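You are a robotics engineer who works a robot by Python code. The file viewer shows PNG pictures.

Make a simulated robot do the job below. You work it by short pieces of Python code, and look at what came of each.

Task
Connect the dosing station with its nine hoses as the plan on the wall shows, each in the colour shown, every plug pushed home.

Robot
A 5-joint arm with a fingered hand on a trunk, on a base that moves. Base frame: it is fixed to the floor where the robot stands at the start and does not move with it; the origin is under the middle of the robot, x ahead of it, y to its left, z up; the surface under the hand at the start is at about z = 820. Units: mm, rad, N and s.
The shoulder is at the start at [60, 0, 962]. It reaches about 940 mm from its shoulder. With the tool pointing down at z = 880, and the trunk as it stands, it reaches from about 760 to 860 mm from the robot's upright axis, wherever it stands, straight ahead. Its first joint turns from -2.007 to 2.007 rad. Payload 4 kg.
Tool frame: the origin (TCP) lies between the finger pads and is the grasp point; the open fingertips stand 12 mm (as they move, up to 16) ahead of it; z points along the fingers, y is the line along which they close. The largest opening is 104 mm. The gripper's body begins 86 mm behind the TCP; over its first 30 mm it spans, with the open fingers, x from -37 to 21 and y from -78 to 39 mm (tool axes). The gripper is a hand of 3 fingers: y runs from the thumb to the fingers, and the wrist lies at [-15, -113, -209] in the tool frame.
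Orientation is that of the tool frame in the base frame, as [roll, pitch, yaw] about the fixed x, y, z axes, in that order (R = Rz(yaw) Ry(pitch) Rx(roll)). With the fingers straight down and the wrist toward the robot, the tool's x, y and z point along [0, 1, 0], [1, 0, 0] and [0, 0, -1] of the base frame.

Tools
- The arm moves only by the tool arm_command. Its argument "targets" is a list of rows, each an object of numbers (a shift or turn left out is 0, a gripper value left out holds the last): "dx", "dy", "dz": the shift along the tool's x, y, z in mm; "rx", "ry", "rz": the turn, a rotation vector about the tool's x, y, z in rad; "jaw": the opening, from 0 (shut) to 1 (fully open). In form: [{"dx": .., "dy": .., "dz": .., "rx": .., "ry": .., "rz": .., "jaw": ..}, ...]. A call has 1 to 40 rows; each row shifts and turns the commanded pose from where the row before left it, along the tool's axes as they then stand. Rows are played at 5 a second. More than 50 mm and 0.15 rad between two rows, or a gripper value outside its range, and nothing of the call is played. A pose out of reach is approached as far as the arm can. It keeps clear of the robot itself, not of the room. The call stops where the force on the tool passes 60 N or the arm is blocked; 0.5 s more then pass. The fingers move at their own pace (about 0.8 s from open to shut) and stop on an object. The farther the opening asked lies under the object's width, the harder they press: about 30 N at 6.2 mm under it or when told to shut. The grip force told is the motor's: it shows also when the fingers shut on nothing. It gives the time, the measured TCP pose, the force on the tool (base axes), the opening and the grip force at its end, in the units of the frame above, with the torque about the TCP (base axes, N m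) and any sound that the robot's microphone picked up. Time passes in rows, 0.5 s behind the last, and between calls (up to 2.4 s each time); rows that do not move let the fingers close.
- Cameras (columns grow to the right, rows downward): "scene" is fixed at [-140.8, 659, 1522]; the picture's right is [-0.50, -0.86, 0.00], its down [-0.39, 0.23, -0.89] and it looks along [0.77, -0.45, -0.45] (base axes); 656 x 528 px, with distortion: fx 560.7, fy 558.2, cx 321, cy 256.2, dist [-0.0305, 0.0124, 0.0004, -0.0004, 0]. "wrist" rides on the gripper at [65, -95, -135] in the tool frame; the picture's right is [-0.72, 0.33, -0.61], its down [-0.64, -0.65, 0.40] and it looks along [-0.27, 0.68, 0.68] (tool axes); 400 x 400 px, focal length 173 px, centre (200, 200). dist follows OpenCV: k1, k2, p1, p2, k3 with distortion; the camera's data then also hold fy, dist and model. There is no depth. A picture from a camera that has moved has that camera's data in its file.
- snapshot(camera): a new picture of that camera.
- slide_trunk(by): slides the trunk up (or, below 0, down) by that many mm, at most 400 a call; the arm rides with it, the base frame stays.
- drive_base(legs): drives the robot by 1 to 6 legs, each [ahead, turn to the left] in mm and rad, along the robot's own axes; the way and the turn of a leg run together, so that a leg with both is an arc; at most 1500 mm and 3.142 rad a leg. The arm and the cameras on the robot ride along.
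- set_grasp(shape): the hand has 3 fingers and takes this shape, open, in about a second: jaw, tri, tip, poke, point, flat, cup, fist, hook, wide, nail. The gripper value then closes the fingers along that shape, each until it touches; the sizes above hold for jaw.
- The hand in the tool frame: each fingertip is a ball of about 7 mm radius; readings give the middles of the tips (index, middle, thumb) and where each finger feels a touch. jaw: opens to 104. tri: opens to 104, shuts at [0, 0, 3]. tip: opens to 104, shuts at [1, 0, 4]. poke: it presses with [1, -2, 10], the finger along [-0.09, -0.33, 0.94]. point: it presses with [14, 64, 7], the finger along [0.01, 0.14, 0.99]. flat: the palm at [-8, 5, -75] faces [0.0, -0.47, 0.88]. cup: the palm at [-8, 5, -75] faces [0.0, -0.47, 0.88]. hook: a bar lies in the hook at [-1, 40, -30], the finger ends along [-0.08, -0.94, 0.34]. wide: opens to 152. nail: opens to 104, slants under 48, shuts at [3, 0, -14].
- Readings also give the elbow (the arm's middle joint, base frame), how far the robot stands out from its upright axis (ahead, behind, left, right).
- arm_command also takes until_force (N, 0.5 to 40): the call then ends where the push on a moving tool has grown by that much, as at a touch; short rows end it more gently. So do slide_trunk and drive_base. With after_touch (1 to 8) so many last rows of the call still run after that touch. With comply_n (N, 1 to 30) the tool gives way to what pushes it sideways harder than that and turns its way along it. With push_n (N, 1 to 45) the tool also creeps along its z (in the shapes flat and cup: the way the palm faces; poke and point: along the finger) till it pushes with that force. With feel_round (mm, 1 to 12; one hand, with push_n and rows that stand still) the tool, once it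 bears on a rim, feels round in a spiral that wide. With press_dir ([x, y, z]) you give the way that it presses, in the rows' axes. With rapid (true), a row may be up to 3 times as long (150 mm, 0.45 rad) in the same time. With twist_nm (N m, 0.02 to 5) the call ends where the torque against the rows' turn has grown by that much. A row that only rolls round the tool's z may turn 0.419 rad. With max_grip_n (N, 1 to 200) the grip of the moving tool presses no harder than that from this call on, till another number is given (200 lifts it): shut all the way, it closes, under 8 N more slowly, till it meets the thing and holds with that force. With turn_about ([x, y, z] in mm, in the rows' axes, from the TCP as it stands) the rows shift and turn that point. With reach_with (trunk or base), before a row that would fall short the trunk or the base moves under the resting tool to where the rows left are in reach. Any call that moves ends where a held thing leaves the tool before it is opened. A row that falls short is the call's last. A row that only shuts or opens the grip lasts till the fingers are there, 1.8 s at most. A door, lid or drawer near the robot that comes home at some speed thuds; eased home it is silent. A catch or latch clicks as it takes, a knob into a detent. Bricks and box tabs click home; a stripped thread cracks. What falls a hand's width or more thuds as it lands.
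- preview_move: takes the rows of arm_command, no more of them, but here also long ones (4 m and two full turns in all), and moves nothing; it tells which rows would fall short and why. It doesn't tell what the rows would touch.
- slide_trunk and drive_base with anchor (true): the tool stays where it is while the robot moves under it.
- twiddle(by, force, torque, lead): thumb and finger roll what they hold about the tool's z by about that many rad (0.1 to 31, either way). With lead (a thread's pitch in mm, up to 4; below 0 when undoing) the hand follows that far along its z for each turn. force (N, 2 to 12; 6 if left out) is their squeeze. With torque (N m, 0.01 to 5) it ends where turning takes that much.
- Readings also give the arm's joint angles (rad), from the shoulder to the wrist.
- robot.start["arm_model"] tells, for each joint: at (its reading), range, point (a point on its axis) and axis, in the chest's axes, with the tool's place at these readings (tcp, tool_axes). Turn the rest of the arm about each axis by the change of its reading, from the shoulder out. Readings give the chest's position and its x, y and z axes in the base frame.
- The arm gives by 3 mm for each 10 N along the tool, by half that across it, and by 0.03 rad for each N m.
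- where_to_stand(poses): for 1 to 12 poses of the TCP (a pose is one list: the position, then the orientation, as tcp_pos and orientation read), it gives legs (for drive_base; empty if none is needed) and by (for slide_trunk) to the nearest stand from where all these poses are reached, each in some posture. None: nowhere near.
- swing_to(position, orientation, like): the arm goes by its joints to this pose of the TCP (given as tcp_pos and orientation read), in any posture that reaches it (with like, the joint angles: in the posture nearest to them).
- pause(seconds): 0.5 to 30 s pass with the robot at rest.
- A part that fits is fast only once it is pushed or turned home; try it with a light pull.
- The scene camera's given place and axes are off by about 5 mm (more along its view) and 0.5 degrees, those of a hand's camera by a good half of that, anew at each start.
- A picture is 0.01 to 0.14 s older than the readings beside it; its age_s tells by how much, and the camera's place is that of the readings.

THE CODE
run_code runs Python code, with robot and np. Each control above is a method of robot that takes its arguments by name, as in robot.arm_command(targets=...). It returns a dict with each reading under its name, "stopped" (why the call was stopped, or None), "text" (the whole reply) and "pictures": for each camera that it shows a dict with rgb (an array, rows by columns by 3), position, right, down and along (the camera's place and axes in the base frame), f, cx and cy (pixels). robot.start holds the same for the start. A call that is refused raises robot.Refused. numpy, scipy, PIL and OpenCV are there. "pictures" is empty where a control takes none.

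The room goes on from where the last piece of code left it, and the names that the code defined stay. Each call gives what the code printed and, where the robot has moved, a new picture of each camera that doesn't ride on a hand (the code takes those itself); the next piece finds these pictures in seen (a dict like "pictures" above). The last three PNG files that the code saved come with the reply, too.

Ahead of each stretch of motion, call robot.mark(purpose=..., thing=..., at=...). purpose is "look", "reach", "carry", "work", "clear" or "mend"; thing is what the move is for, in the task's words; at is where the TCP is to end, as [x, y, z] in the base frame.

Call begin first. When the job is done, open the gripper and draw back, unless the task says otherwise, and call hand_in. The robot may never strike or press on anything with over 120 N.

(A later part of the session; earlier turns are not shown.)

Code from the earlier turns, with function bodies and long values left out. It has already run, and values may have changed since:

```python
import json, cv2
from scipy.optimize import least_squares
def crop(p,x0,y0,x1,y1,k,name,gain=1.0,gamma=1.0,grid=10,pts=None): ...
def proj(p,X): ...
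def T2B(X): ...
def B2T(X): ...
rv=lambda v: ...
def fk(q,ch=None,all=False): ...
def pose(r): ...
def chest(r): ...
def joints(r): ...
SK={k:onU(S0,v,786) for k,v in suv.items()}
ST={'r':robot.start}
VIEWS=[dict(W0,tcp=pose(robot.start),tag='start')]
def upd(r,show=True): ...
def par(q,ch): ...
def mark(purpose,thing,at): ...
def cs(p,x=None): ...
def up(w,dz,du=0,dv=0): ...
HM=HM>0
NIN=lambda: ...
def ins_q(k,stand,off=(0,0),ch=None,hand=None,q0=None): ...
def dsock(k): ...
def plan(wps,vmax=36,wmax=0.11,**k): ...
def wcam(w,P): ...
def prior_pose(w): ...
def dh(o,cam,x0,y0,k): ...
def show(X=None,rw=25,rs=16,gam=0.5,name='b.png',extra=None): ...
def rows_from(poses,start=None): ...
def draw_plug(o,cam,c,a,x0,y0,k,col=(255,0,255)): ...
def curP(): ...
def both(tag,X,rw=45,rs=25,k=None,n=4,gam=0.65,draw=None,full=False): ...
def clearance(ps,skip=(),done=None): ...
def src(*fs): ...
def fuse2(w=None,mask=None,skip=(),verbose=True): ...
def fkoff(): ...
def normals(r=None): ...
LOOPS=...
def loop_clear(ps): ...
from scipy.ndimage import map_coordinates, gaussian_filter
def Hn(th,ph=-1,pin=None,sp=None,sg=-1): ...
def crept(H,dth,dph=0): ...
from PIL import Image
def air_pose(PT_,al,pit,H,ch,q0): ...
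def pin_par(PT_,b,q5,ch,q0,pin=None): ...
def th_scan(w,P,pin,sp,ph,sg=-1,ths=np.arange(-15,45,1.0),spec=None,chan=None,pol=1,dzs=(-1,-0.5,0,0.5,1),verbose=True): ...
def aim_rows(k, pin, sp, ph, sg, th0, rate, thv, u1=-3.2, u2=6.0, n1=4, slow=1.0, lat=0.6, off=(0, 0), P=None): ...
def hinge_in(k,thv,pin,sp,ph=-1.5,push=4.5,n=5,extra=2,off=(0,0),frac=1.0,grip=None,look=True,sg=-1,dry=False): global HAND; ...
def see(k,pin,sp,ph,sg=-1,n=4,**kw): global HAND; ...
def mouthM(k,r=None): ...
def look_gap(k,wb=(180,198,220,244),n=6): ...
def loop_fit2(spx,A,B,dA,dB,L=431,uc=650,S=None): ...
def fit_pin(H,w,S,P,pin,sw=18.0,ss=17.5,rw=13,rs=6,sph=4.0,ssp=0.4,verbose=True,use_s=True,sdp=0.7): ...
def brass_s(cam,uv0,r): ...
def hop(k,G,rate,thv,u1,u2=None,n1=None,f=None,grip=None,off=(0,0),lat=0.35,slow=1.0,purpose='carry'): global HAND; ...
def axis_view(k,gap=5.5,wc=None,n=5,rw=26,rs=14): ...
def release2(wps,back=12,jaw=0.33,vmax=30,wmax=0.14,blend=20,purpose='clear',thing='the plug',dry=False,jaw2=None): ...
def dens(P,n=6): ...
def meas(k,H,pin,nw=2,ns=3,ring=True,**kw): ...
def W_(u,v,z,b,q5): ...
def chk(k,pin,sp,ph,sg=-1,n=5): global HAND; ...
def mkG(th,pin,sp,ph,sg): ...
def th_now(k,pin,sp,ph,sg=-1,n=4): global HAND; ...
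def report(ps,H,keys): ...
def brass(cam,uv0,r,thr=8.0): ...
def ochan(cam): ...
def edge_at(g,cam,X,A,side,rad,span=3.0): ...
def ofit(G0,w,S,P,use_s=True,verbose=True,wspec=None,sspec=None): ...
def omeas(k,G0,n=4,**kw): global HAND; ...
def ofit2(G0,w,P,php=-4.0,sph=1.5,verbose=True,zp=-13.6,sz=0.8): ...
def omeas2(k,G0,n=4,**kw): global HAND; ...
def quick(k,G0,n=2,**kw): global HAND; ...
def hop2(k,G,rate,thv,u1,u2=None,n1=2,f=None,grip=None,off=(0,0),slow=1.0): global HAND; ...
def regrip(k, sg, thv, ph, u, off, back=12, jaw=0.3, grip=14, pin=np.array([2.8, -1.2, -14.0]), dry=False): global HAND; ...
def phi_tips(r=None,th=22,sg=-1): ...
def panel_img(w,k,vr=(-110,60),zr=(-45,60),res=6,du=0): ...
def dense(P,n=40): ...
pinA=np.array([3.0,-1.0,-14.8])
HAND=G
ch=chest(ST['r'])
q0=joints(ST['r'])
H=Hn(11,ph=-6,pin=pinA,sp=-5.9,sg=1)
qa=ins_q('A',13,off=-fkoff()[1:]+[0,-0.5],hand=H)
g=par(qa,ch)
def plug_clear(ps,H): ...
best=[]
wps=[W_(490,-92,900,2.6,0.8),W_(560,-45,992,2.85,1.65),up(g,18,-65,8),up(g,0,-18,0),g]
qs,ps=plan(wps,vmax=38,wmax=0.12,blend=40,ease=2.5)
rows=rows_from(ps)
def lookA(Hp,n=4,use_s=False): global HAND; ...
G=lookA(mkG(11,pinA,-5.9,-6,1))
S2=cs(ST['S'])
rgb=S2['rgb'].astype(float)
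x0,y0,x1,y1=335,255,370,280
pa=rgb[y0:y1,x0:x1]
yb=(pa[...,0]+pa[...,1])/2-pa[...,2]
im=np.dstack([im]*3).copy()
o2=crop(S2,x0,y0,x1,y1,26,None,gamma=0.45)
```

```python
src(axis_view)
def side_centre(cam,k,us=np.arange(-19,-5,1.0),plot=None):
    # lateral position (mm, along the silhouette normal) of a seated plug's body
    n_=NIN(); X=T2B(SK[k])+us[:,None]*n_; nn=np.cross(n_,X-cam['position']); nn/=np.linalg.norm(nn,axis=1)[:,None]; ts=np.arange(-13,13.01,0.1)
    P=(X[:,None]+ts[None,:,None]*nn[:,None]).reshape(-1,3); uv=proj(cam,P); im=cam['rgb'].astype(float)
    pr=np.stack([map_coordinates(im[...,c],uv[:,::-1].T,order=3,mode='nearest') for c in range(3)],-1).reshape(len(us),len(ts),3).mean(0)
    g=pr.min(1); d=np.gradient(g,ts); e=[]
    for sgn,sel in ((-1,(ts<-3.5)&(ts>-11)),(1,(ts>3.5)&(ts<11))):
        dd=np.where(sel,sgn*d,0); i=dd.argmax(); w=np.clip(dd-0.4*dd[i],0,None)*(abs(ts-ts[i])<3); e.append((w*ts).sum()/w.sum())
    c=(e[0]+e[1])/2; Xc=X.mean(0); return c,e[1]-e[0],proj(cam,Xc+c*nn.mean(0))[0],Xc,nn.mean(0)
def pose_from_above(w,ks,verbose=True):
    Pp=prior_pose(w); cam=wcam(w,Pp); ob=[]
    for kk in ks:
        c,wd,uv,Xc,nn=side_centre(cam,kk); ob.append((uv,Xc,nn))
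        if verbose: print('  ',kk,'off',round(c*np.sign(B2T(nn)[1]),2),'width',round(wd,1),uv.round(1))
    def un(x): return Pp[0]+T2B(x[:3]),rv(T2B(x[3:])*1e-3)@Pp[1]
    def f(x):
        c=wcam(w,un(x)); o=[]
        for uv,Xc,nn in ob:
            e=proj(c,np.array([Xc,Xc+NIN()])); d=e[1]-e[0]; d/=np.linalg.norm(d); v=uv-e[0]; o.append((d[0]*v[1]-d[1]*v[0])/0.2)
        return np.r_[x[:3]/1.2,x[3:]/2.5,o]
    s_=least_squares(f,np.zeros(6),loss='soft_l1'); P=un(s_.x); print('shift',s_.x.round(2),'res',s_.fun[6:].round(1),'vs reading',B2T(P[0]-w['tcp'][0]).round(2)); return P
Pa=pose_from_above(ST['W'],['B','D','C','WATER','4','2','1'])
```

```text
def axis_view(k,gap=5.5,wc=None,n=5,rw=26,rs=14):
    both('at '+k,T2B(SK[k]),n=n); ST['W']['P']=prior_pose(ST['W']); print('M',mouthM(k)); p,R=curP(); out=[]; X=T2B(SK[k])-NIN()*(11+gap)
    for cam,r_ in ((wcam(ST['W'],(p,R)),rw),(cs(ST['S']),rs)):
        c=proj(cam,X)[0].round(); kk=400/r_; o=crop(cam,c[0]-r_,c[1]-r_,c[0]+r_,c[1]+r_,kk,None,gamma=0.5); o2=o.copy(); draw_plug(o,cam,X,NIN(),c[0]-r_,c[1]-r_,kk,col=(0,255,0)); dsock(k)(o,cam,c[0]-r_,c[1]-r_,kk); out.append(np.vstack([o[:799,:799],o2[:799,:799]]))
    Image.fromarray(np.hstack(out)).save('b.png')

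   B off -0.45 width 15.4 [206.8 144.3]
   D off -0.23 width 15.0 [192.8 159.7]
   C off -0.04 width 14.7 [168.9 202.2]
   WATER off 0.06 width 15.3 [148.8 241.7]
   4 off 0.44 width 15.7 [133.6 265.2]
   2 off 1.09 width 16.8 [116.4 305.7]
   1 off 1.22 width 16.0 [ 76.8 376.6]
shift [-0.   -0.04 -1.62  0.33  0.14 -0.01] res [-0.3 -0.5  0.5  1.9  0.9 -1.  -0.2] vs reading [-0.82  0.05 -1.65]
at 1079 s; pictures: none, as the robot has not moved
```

```python
def tips_ov(w,r,G,x0,y0,x1,y1,kk=26):
    S2=cs(w['scene']); p,R=prior_pose(w); o=crop(S2,x0,y0,x1,y1,kk,None,gamma=0.5); o2=o.copy()
    for f in (r['fingertips'][0],r['fingertips'][2]):
        X=p+R@np.array(f); c=proj(S2,X)[0]; rad=7*S2['f']/((X-S2['position'])@S2['along']); cv2.circle(o,(int((c[0]-x0)*kk),int((c[1]-y0)*kk)),int(rad*kk),(0,255,0),1)
    draw_plug(o,S2,p+R@G['c'],R@G['a'],x0,y0,kk); return np.hstack([o,o2])
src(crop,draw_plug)
wl=[w for w in VIEWS if w['tag']=='held'][-1]
a=tips_ov(ST['W'],ST['r'],G,338,254,372,280); b=tips_ov(wl,wl['read'],mkG(13.5,pinA,-5.9,-6.2,1),444,344,478,370)
Image.fromarray(np.vstack([a,b])).save('b.png')
```

```text
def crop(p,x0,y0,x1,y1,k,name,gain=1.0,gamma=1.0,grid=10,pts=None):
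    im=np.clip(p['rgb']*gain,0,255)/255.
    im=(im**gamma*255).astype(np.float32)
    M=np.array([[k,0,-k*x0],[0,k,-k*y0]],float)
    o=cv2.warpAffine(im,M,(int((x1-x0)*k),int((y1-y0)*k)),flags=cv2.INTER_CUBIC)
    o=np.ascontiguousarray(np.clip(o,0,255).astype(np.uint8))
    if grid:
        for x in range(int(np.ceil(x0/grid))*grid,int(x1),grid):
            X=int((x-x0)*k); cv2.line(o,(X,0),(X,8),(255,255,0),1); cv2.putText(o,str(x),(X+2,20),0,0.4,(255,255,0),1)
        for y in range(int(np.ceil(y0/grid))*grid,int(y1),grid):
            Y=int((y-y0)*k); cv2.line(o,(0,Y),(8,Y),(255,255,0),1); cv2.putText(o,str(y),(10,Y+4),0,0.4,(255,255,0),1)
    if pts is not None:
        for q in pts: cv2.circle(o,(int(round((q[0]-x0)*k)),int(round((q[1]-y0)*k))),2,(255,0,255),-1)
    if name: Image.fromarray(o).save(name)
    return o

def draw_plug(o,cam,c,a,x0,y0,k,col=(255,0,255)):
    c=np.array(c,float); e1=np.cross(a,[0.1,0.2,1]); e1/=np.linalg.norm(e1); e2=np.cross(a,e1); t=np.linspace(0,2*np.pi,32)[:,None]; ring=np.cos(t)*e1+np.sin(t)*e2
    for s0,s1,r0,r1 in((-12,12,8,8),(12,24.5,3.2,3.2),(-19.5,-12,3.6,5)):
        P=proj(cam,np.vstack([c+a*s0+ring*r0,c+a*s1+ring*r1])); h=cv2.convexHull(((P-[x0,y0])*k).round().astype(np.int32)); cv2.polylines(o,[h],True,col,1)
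at 1079 s; pictures: b.png
```

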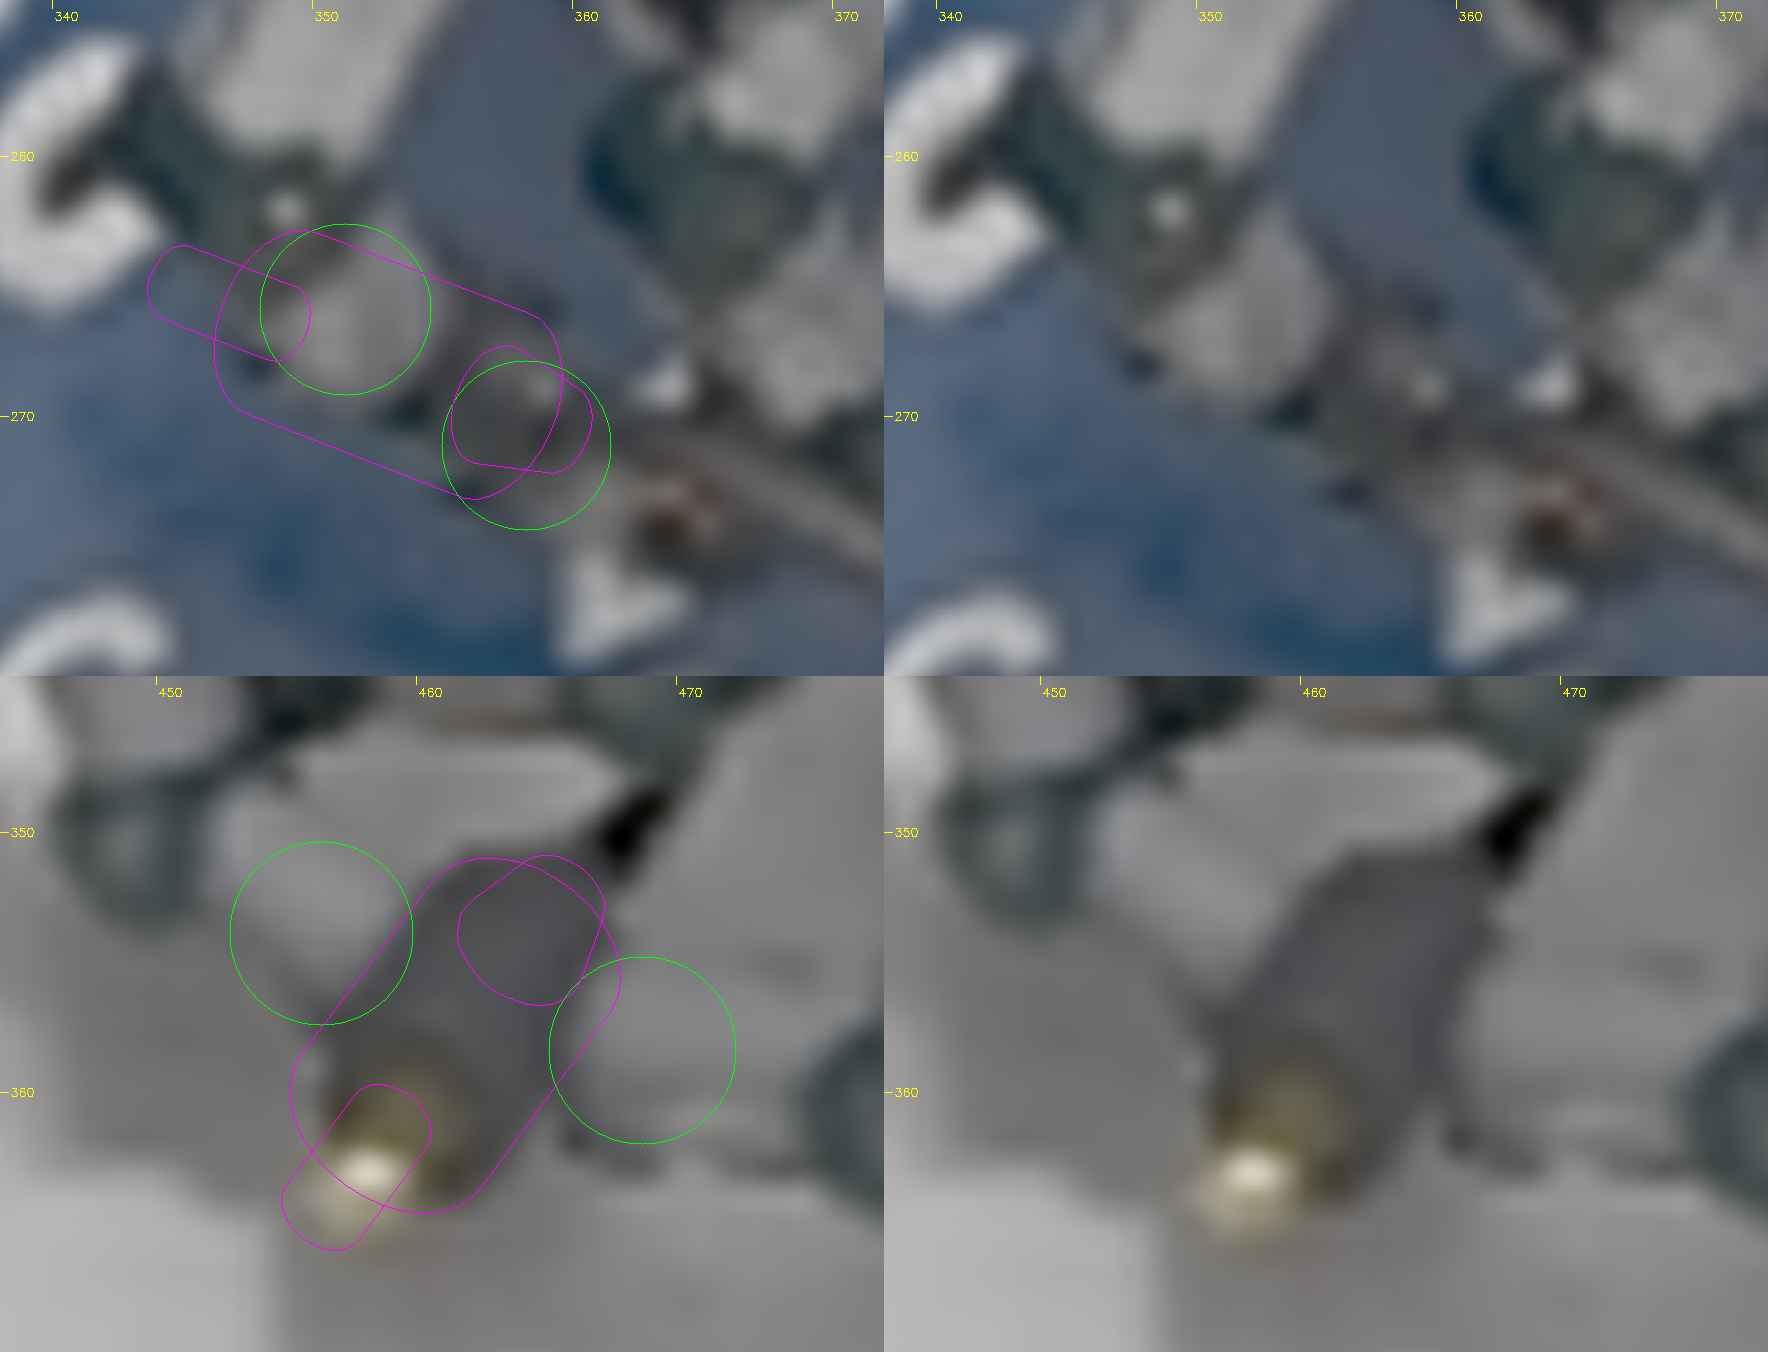

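```python
for ph_ in (-9.5,-5):
  for th_ in (13,16,19,22,25):
    H_=Hn(th_,ph=ph_,pin=pinA,sp=-5.9,sg=1); qa=ins_q('A',0.5,hand=H_); qb=ins_q('A',-16.5,hand=H_); P_=fk(qa,ch)
    print(ph_,th_,qa.round(2),clearance([P_]),clearance([fk(qb,ch)]),loop_clear([P_]),'cam',(B2T(wcam(ST['W'],P_)['position'])-SK['A']).round(0))
G=fit_pin(mkG(13,pinA,-5.9,-9.5,1),ST['W'],cs(ST['S']),curP(),pinA,sw=17.7,use_s=False,sph=0.5); p,R=curP(); print(B2T(p+R@(G['c']+23*G['a']))-SK['A']); HAND=G
Image.fromarray(tips_ov(ST['W'],ST['r'],G,338,254,372,280)).save('b.png')
```

```text
-9.5 13 [1.24 1.09 1.12 0.86 2.19] {'dos': (17.0, 9), 'plug B': (8.1, 4)} {'dos': (0.0, 9), 'plug B': (2.9, 4)} {'B-BASIN': (10.1, 4, 0)} cam [ 16. -17. 164.]
-9.5 16 [1.24 1.06 1.18 0.78 2.22] {'dos': (17.3, 9), 'plug B': (8.9, 4)} {'dos': (0.3, 9), 'plug B': (3.8, 4)} {'B-BASIN': (10.8, 4, 0)} cam [  9. -21. 166.]
-9.5 19 [1.23 1.04 1.23 0.7  2.26] {'dos': (17.5, 9), 'plug B': (8.8, 6)} {'dos': (0.5, 9), 'plug B': (4.9, 4)} {'B-BASIN': (11.5, 6, 0)} cam [  2. -26. 167.]
-9.5 22 [1.23 1.02 1.28 0.63 2.3 ] {'dos': (17.8, 9), 'plug B': (7.2, 6)} {'dos': (0.8, 9), 'plug B': (5.1, 6)} {'B-BASIN': (10.8, 6, 0)} cam [ -5. -31. 167.]
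-9.5 25 [1.23 1.   1.33 0.56 2.34] {'dos': (18.0, 9), 'plug B': (5.5, 6)} {'dos': (1.0, 9), 'plug B': (5.6, 6)} {'B-BASIN': (9.6, 6, 0)} cam [-12. -35. 167.]
-5 13 [1.24 1.06 1.18 0.77 2.13] {'dos': (19.9, 9), 'plug B': (8.0, 4)} {'dos': (2.9, 9), 'plug B': (2.9, 4)} {'B-BASIN': (9.8, 4, 0)} cam [  9. -16. 166.]
-5 16 [1.24 1.03 1.24 0.69 2.16] {'dos': (20.2, 9), 'plug B': (8.8, 4)} {'dos': (3.2, 9), 'plug B': (3.7, 4)} {'B-BASIN': (10.9, 4, 0)} cam [  2. -21. 167.]
-5 19 [1.24 1.01 1.29 0.61 2.2 ] {'dos': (20.4, 9), 'plug B': (7.3, 6)} {'dos': (3.4, 9), 'plug B': (3.0, 6)} {'B-BASIN': (9.6, 6, 0)} cam [ -6. -25. 168.]
-5 22 [1.24 1.   1.34 0.54 2.24] {'dos': (20.7, 9), 'plug B': (5.5, 6)} {'dos': (3.7, 9), 'plug B': (2.5, 6)} {'B-BASIN': (8.5, 6, 0)} cam [-13. -30. 168.]
-5 25 [1.23 0.98 1.39 0.46 2.28] {'dos': (20.9, 9), 'plug B': (3.7, 6)} {'dos': (3.9, 9), 'plug B': (2.8, 6)} {'B-BASIN': (7.8, 6, 0)} cam [-20. -35. 168.]
theta 11.9 phi -9.5 sp -5.9 pin [  3.   -1.  -14.8] dp [0. 0. 0.] chi 0.2 uw [178.88 215.63] 50 us None 0
[-17.71   2.72   0.31]
at 1079 s; pictures: b.png
```

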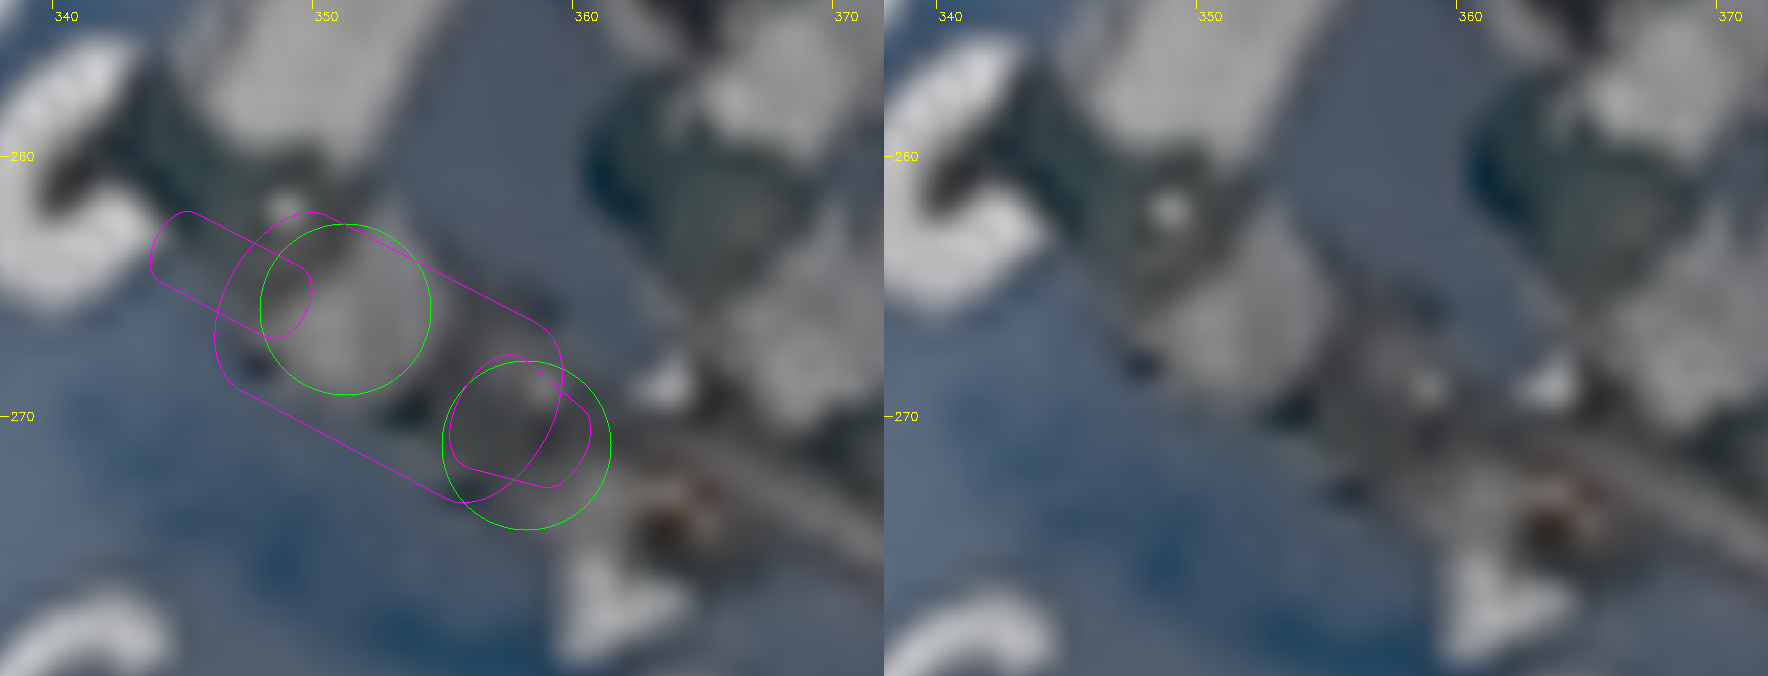

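```python
G['ph0']=-9.5; G['pin']=pinA.copy()
r=hop('A',G,0.0,17,u1=-4,n1=3,grip=14,off=(0,-0.9)); normals(); print(phi_tips(th=12,sg=1))
def lookA(Hp,n=4,sph=0.5):
    global HAND
    both('at A',T2B(SK['A']),n=n); w=ST['W']; w['P']=prior_pose(w); p,R=curP()
    G=fit_pin(Hp,w,cs(ST['S']),(p,R),pinA,sw=17.7,use_s=False,sph=sph); HAND=G; a=B2T(R@G['a']); G['tip']=B2T(p+R@(G['c']+23*G['a']))-SK['A']
    print('tip',G['tip'].round(2),'dir',np.degrees([np.arctan2(a[1],a[0]),np.arcsin(a[2])]).round(1),'pinch',(B2T(p+R@G['pin'])-SK['A']).round(2),'M',mouthM('A'),clearance([(p,R)]))
    show(p+R@(G['c']+12*G['a']),rw=28,rs=16,gam=0.6,extra=dsock('A')); return G
G=lookA(mkG(12,pinA,-5.9,-9.5,1)); Pa=pose_from_above(ST['W'],['B','WATER','4','2','1'])
```

```text
hop 1079.6 3 rows F [0.3 0.6 0.8] w 10.2 14.1 q5 2.243 
normals [[-0.2, -3.3, -1.0], None, [0.3, 4.4, -1.1]]
(-0.17317579902093064, array([  3.2 ,  -1.05, -14.75]))
theta 12.0 phi -9.5 sp -5.9 pin [  3.   -1.  -14.8] dp [0. 0. 0.] chi 0.0 uw None 0 us None 0
tip [-4.23 -0.35 -0.3 ] dir [-3.8  3.2] pinch [-33.02   1.57  -1.91] M [ 36.  18. -21.] {'dos': (17.6, 9), 'plug B': (8.9, 6)}
   B off -0.9 width 15.6 [210.9 148.5]
   WATER off -0.0 width 14.4 [164.1 249.3]
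   4 off 1.35 width 14.9 [151.4 272.8]
   2 off 0.45 width 16.0 [141.8 314.9]
   1 off 0.81 width 15.8 [113.3 383.5]
shift [ 0.    0.48 -1.34 -1.11  0.08  0.04] res [ 0.4  0.1 -4.2  0.1  0.2] vs reading [ 0.1  -0.07 -1.47]
at 1080 s; pictures: scene, b.png
```

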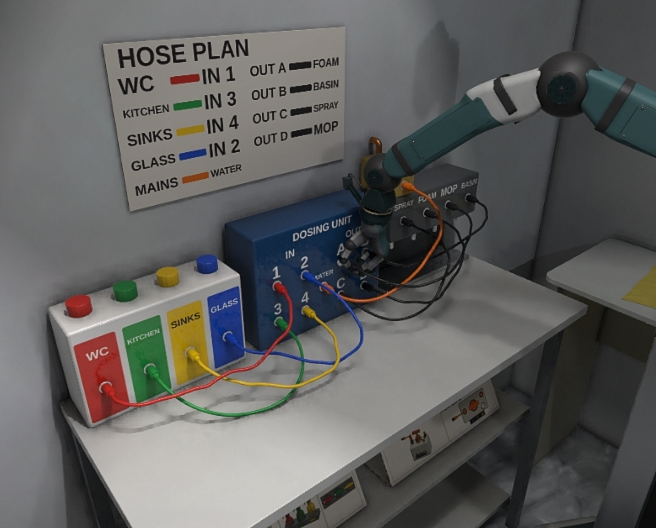

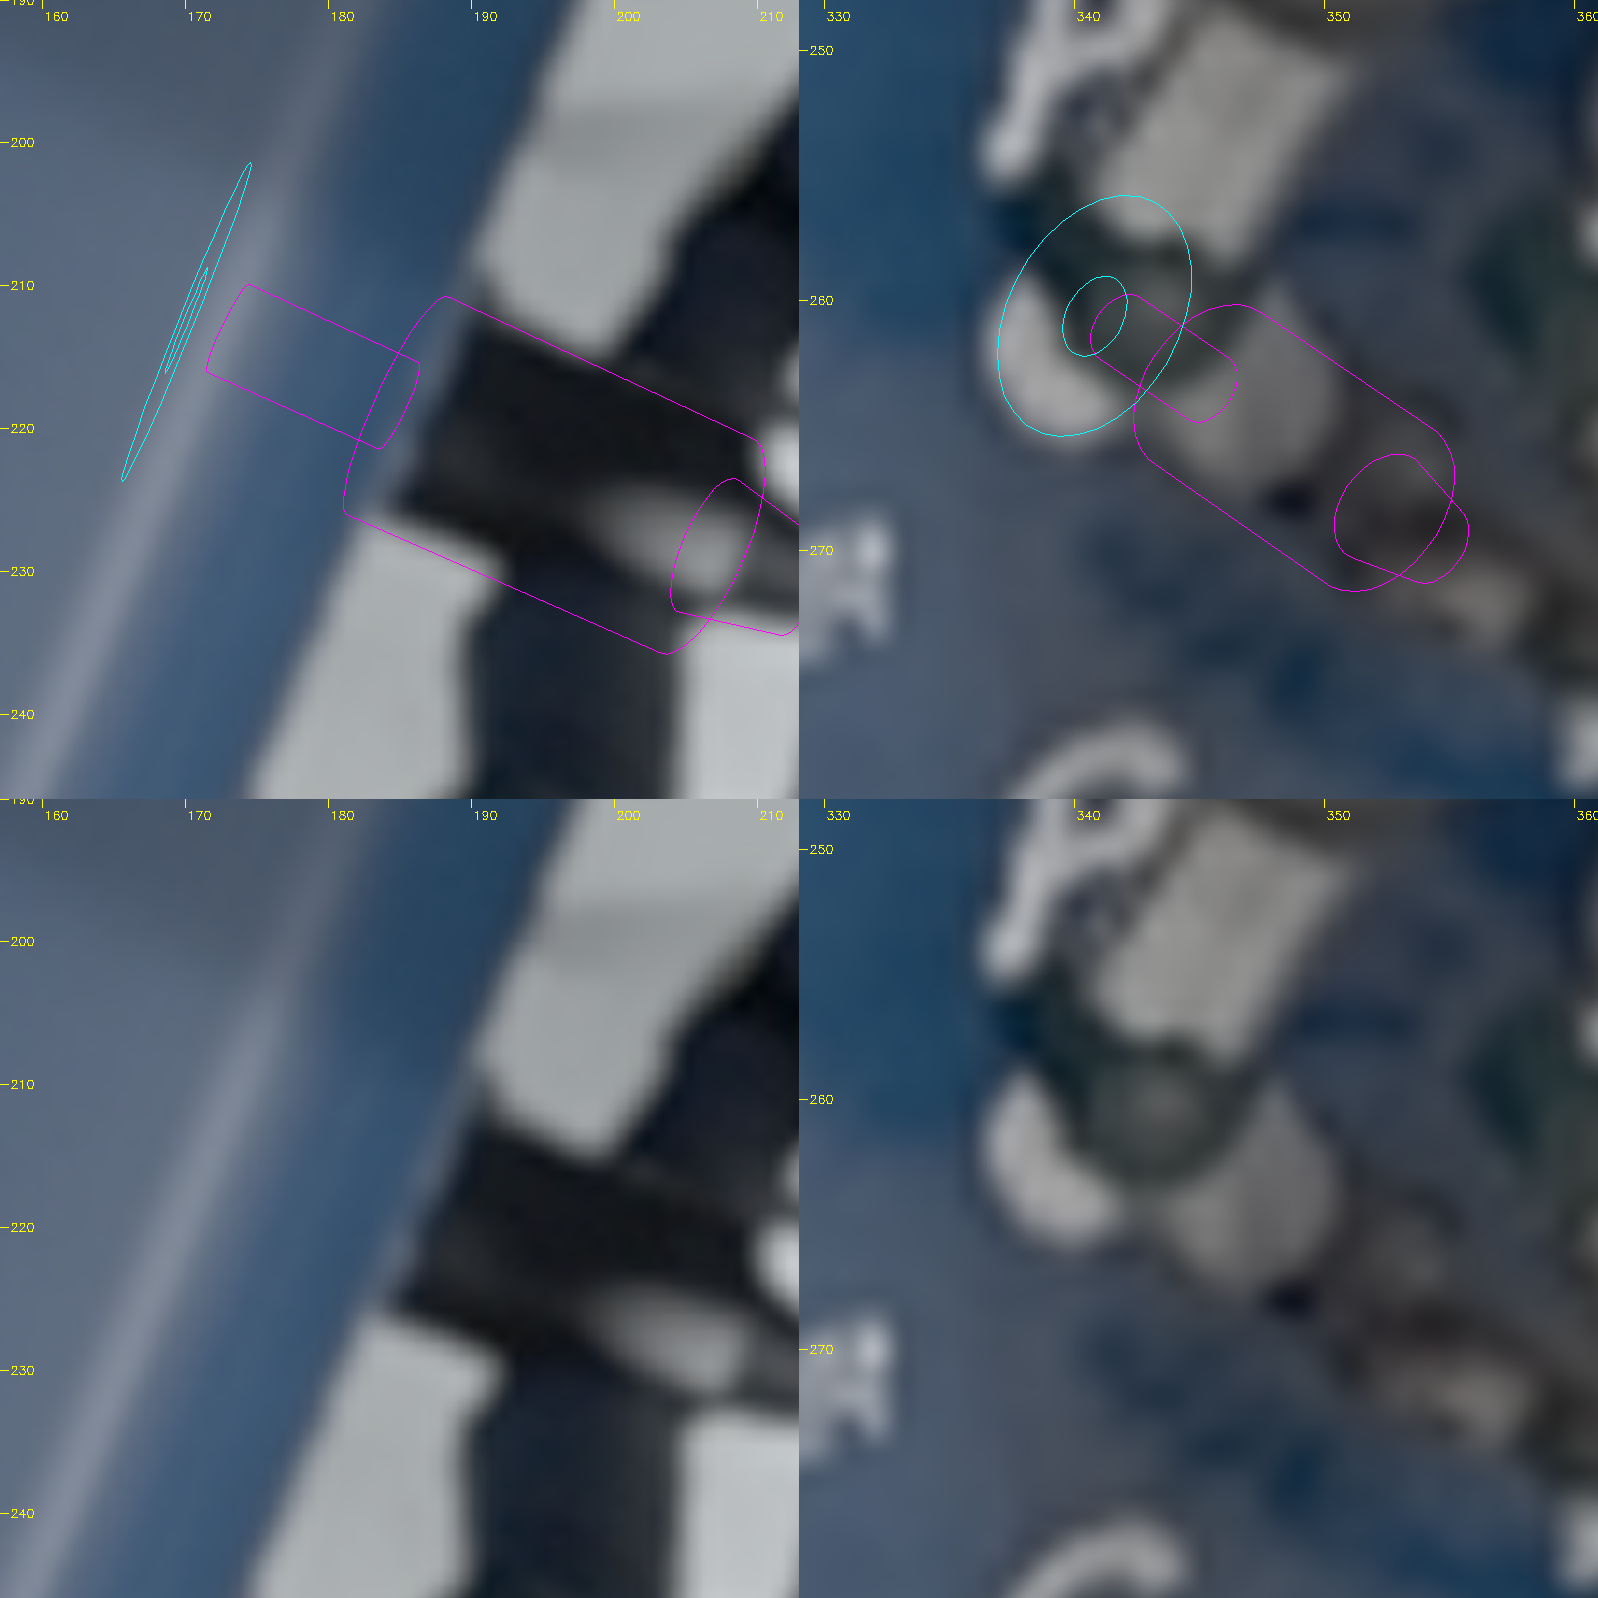

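```python
G['ph0']=-9.5; G['pin']=pinA.copy(); G['th']=12.0
r=hop('A',G,0.0,17,u1=-3,u2=5,n1=2,f=2.5,off=(-0.3,-0.9)); normals(); print(phi_tips(th=12,sg=1))
G=lookA(mkG(12,pinA,-5.9,-9.5,1))
```

```text
hop 1082.7 10 rows F [-1.   0.6  1.3] w 10.2 13.8 q5 2.239 stopped in row 9: the force on
normals [[0.3, -3.9, -0.2], None, [1.8, 5.0, -0.7]]
(-4.4571699151247595, array([  2.25,  -1.5 , -14.9 ]))
theta 12.0 phi -9.5 sp -5.9 pin [  3.   -1.  -14.8] dp [0. 0. 0.] chi 0.0 uw None 0 us None 0
tip [ 1.3  -0.23 -1.13] dir [-3.9  3.7] pinch [-27.48   1.7   -3.  ] M [-25.   6.  16.] {'dos': (12.3, 9), 'plug B': (7.7, 6)}
at 1083 s; pictures: scene, b.png
```

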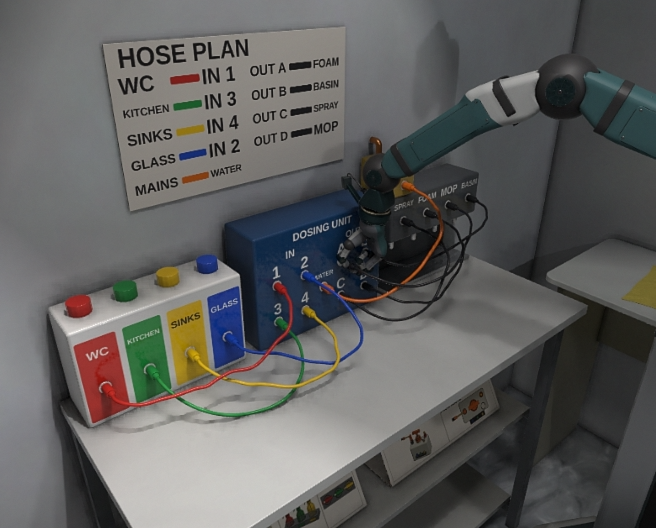

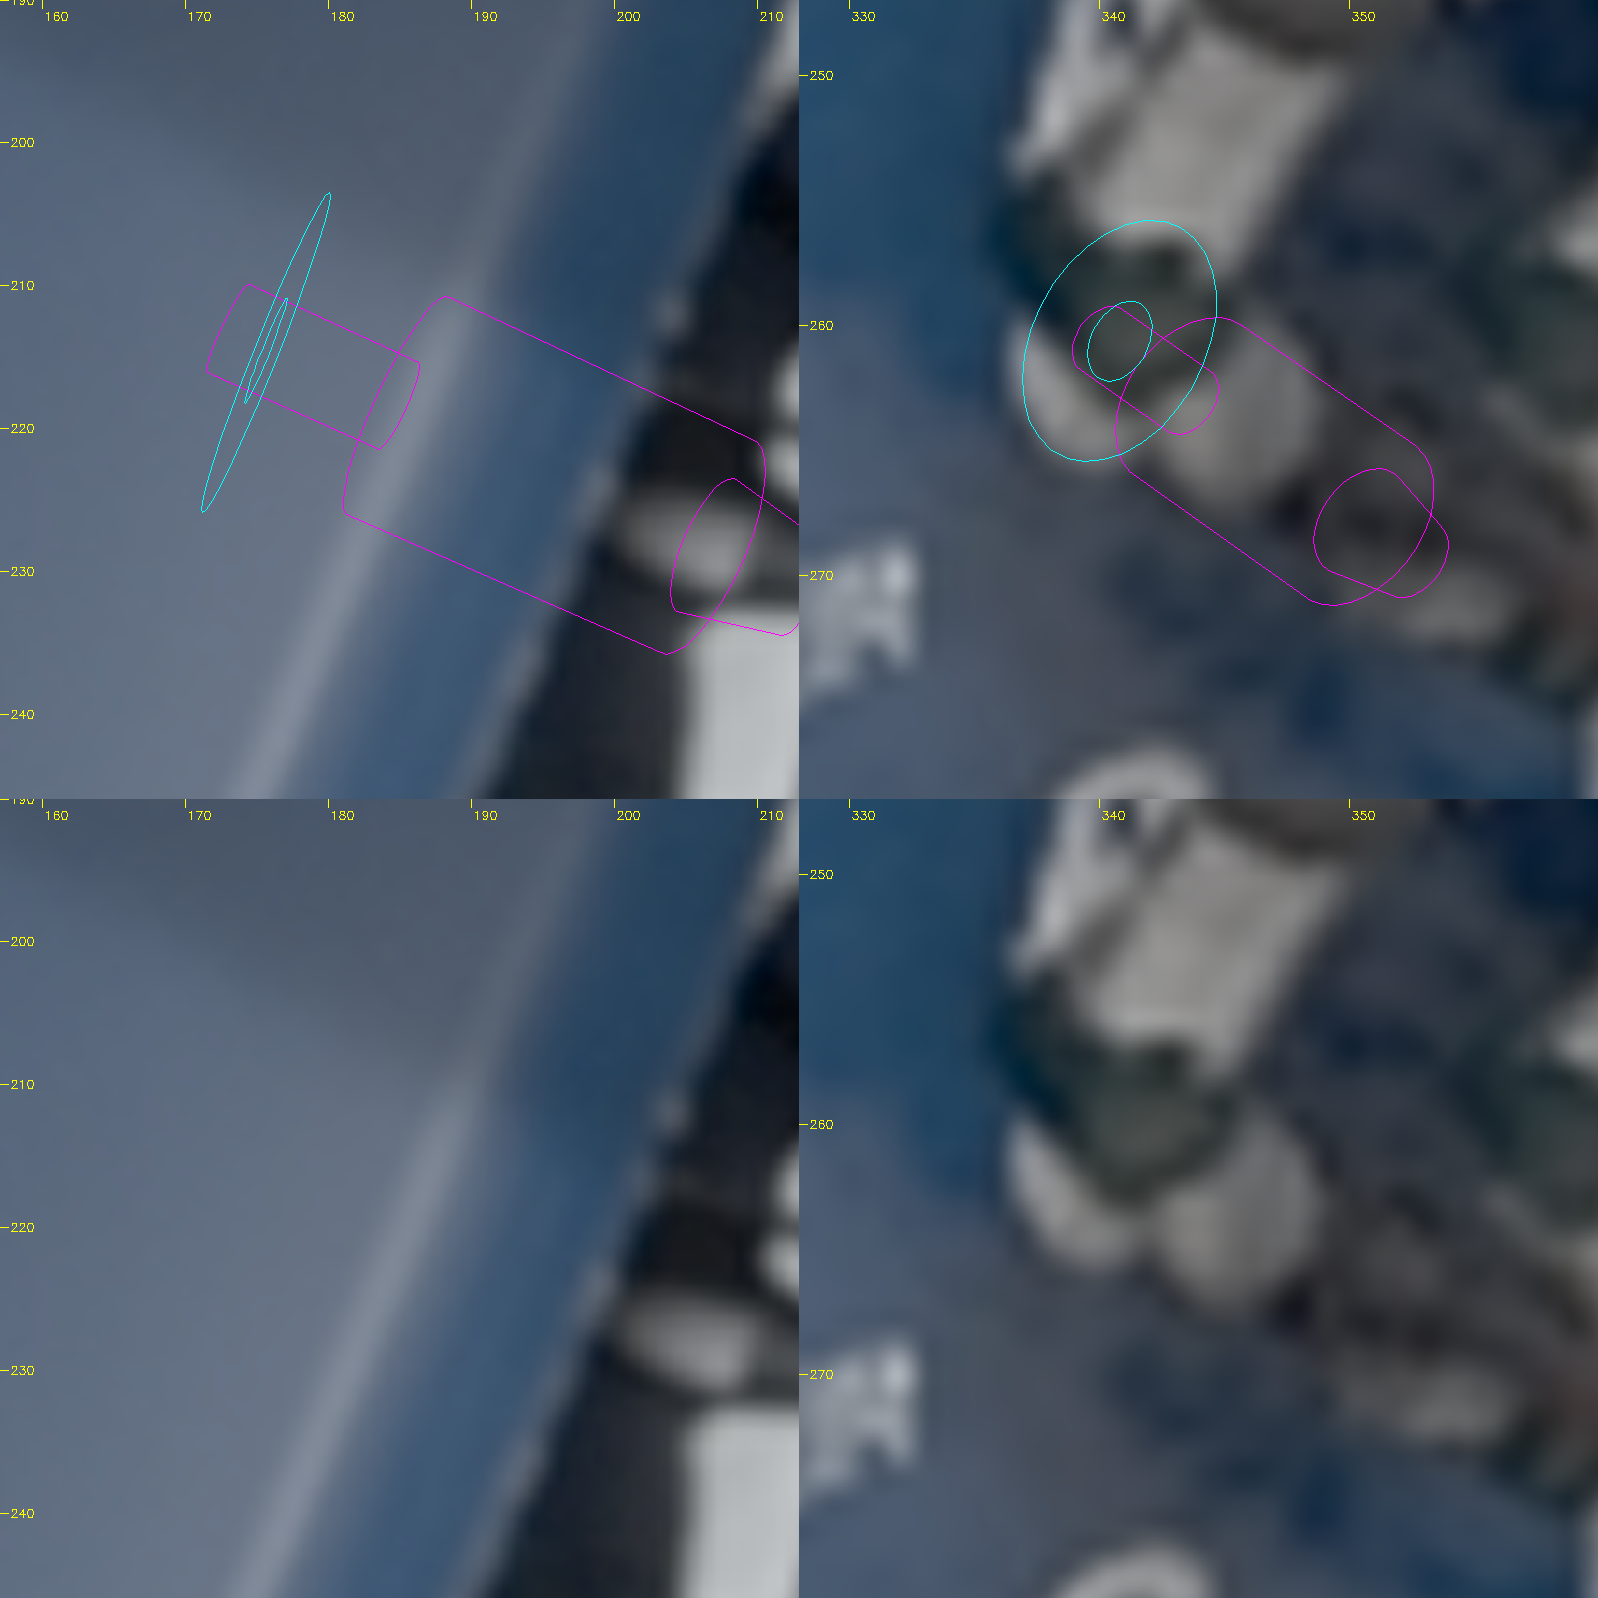

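```python
pA=B2T(pose(ST['r'])[0])
r=hinge_in('A',19,pinA,-5.9,-8,push=4.5,n=4,extra=2,off=(0.2,-0.8),look=False,sg=1,grip=12); print(B2T(pose(r)[0])-pA,phi_tips(th=19,sg=1))
G=lookA(mkG(19,pinA,-5.9,-8,1))
```

```text
pinch [-27.48   1.7   -3.  ] shift [ 0.  -1.5  2.2]
[1.24 1.04 1.22 0.69 2.24] 0.011 {'dos': (8.7, 9), 'plug B': (6.9, 4)}
t 1084.0 stop None tcpT [741.33 -38.57 953.  ] F_T [-4.38  0.48 -1.  ] Tq [ 0.   -0.05 -0.02] w 10.0 gf 12.3 tips [[4.0, 11.8, -13.5], [-8.7, -2.9, -58.2], [2.8, -12.9, -15.7]] q [1.24 1.05 1.21 0.69 2.23] base [ 100.64 -342.83] 90.7 cz 1239.4 {'mean force': [-3.47, 0.75, -1.13], 'touch': [[3.4, 7.9, -15.2], None, [4.1, -9.1, -16.5]], "joints allow a turn about the tool's z of": [0.0, 0.0]}
normals [[-0.6, -3.9, -1.7], None, [1.3, 3.8, -0.8]]
HEARD None
[-0.13 -1.5   2.4 ] (-4.285398547472094, array([  3.4 ,  -0.55, -14.6 ]))
theta 19.0 phi -8.0 sp -5.9 pin [  3.   -1.  -14.8] dp [0. 0. 0.] chi 0.0 uw None 0 us None 0
tip [ 1.32  0.31 -1.39] dir [ 0.1 -0. ] pinch [-27.58   0.28  -1.37] M [ -1. -19.  10.] {'dos': (13.8, 9), 'plug B': (7.0, 6)}
at 1084 s; pictures: scene, b.png
```

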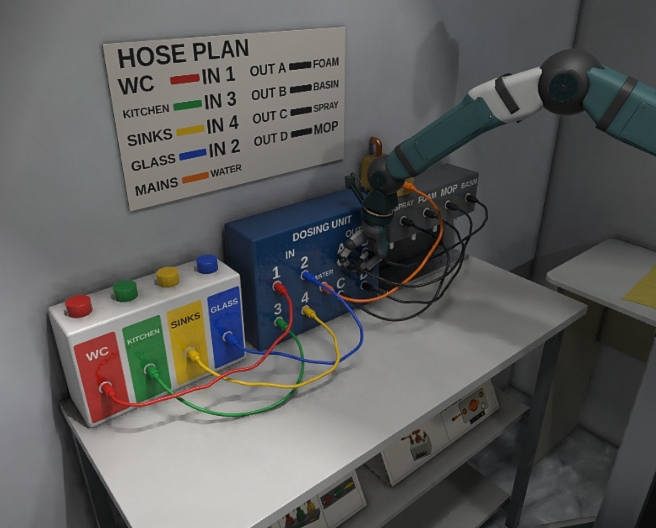

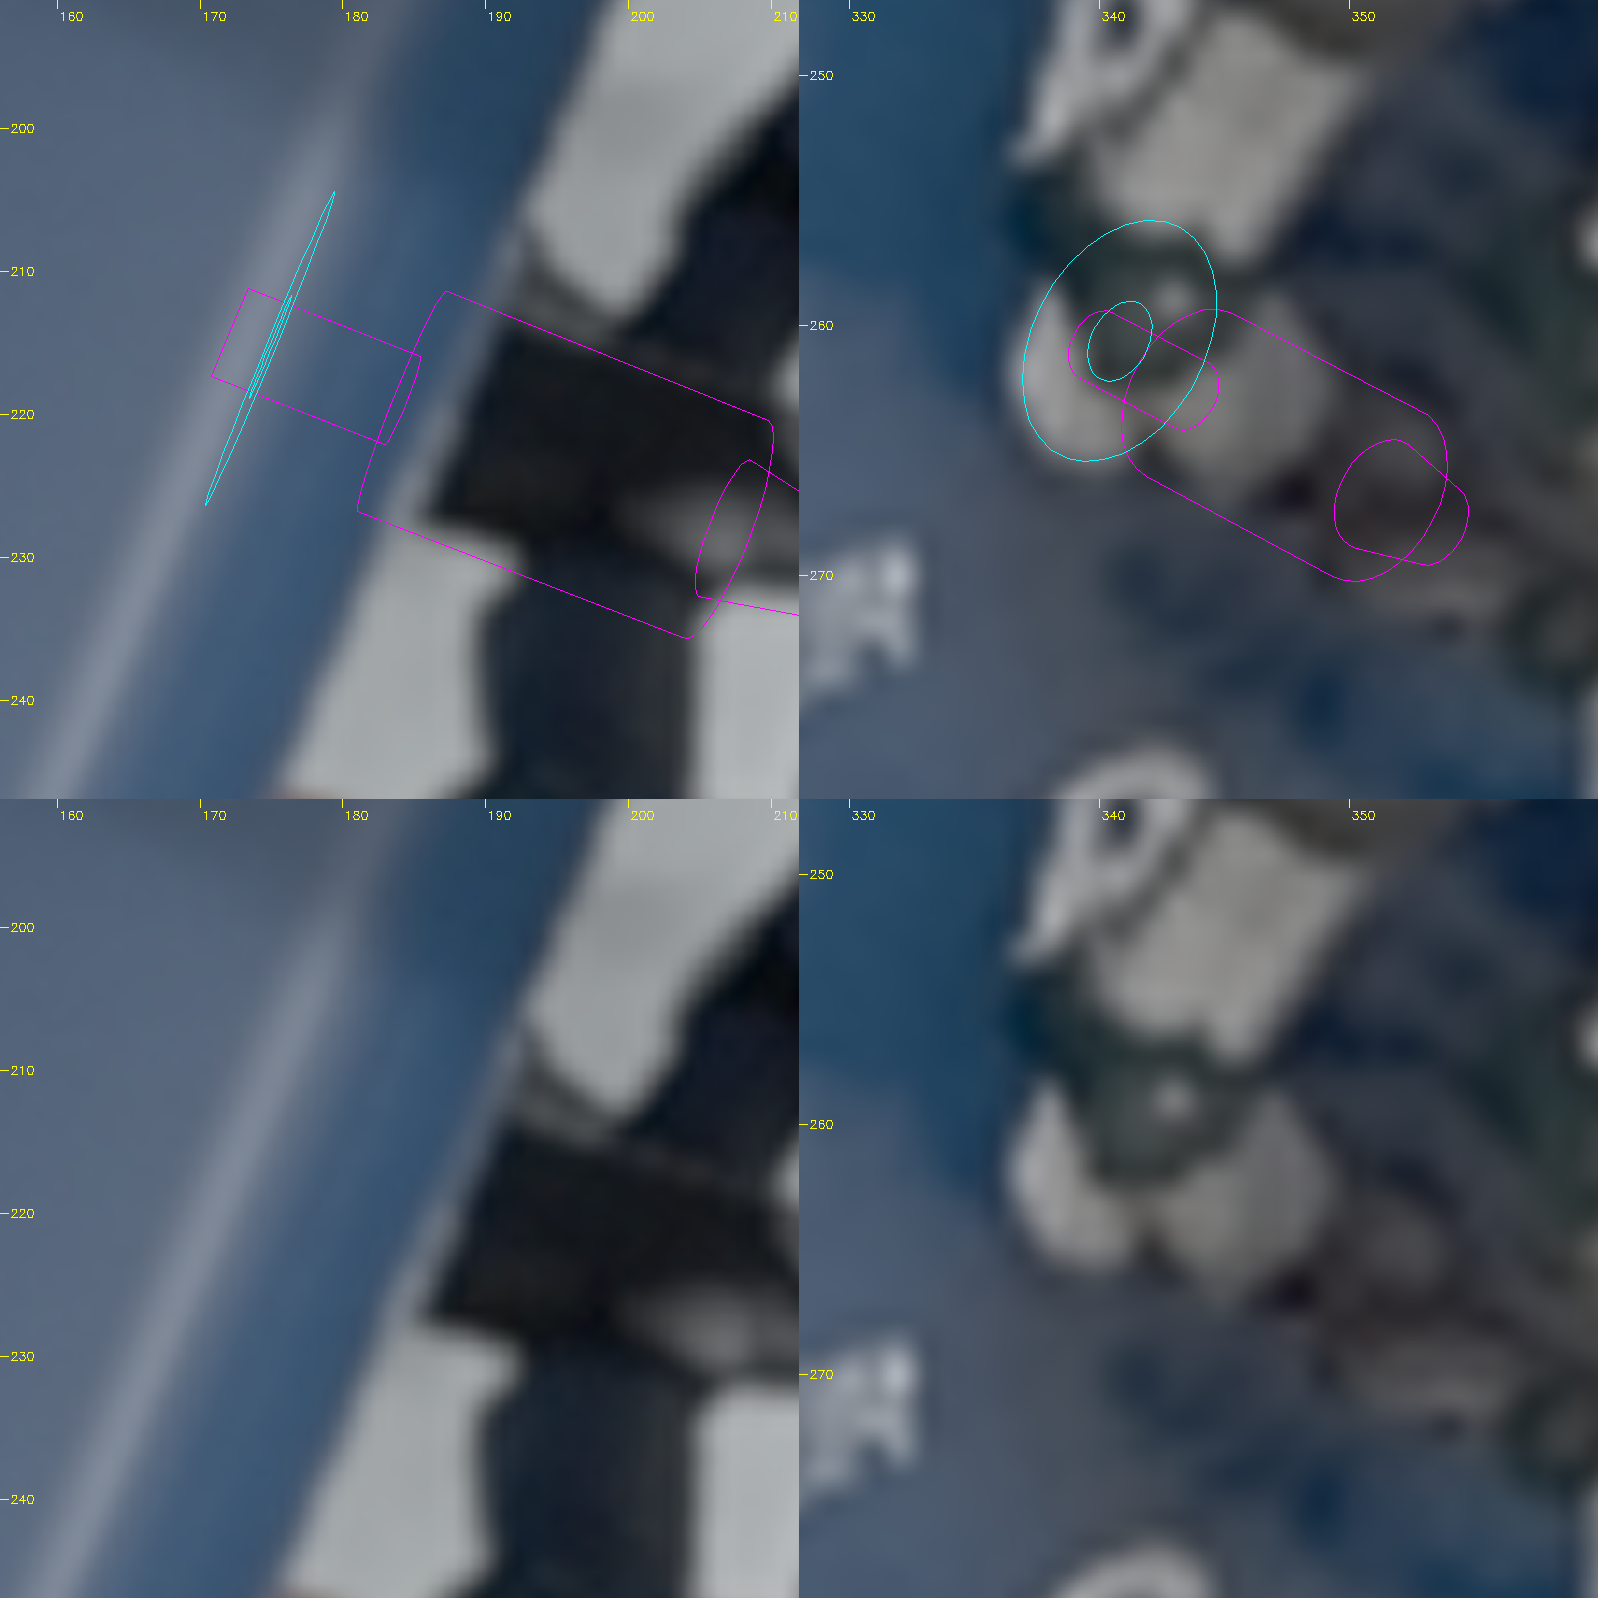

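```python
def top_img(w,k='A',vr=(-90,190),ur=(-60,10),res=6,z=0):
    cam=wcam(w,prior_pose(w)); vs=np.arange(vr[1],vr[0],-1/res); us=np.arange(ur[1],ur[0],-1/res); V,U=np.meshgrid(vs,us); nT=B2T(NIN())
    X=T2B(SK[k]+np.stack([U-V*nT[1]/nT[0],V,0*V+z],-1).reshape(-1,3)); uv=proj(cam,X).reshape(*V.shape,2).astype(np.float32)
    im=cv2.remap(cam['rgb'].astype(np.float32),uv[...,0],uv[...,1],cv2.INTER_CUBIC); im=(np.clip(im/255,0,1)**0.55*255).astype(np.uint8)
    for v_ in range(int(np.ceil(vr[0]/10))*10,vr[1],10):
        for u_ in range(int(np.ceil(ur[0]/5))*5,ur[1],5): cv2.circle(im,(int((vr[1]-v_)*res),int((ur[1]-u_)*res)),1,(255,255,0) if u_ else (255,0,0),-1)
    cv2.line(im,(int(vr[1]*res),0),(int(vr[1]*res),im.shape[0]),(0,255,255),1)
    return im
ws=[w for w in VIEWS if w['tag']=='at A']; print([w['read']['t'] for w in ws])
Image.fromarray(np.vstack([top_img(w,vr=(-85,115),ur=(-56,4),res=8) for w in (ws[0],ws[1],ws[-1])])).save('a.png')
```

```text
[1078.4, 1079.6, 1082.7, 1084.0]
at 1084 s; pictures: a.png
```

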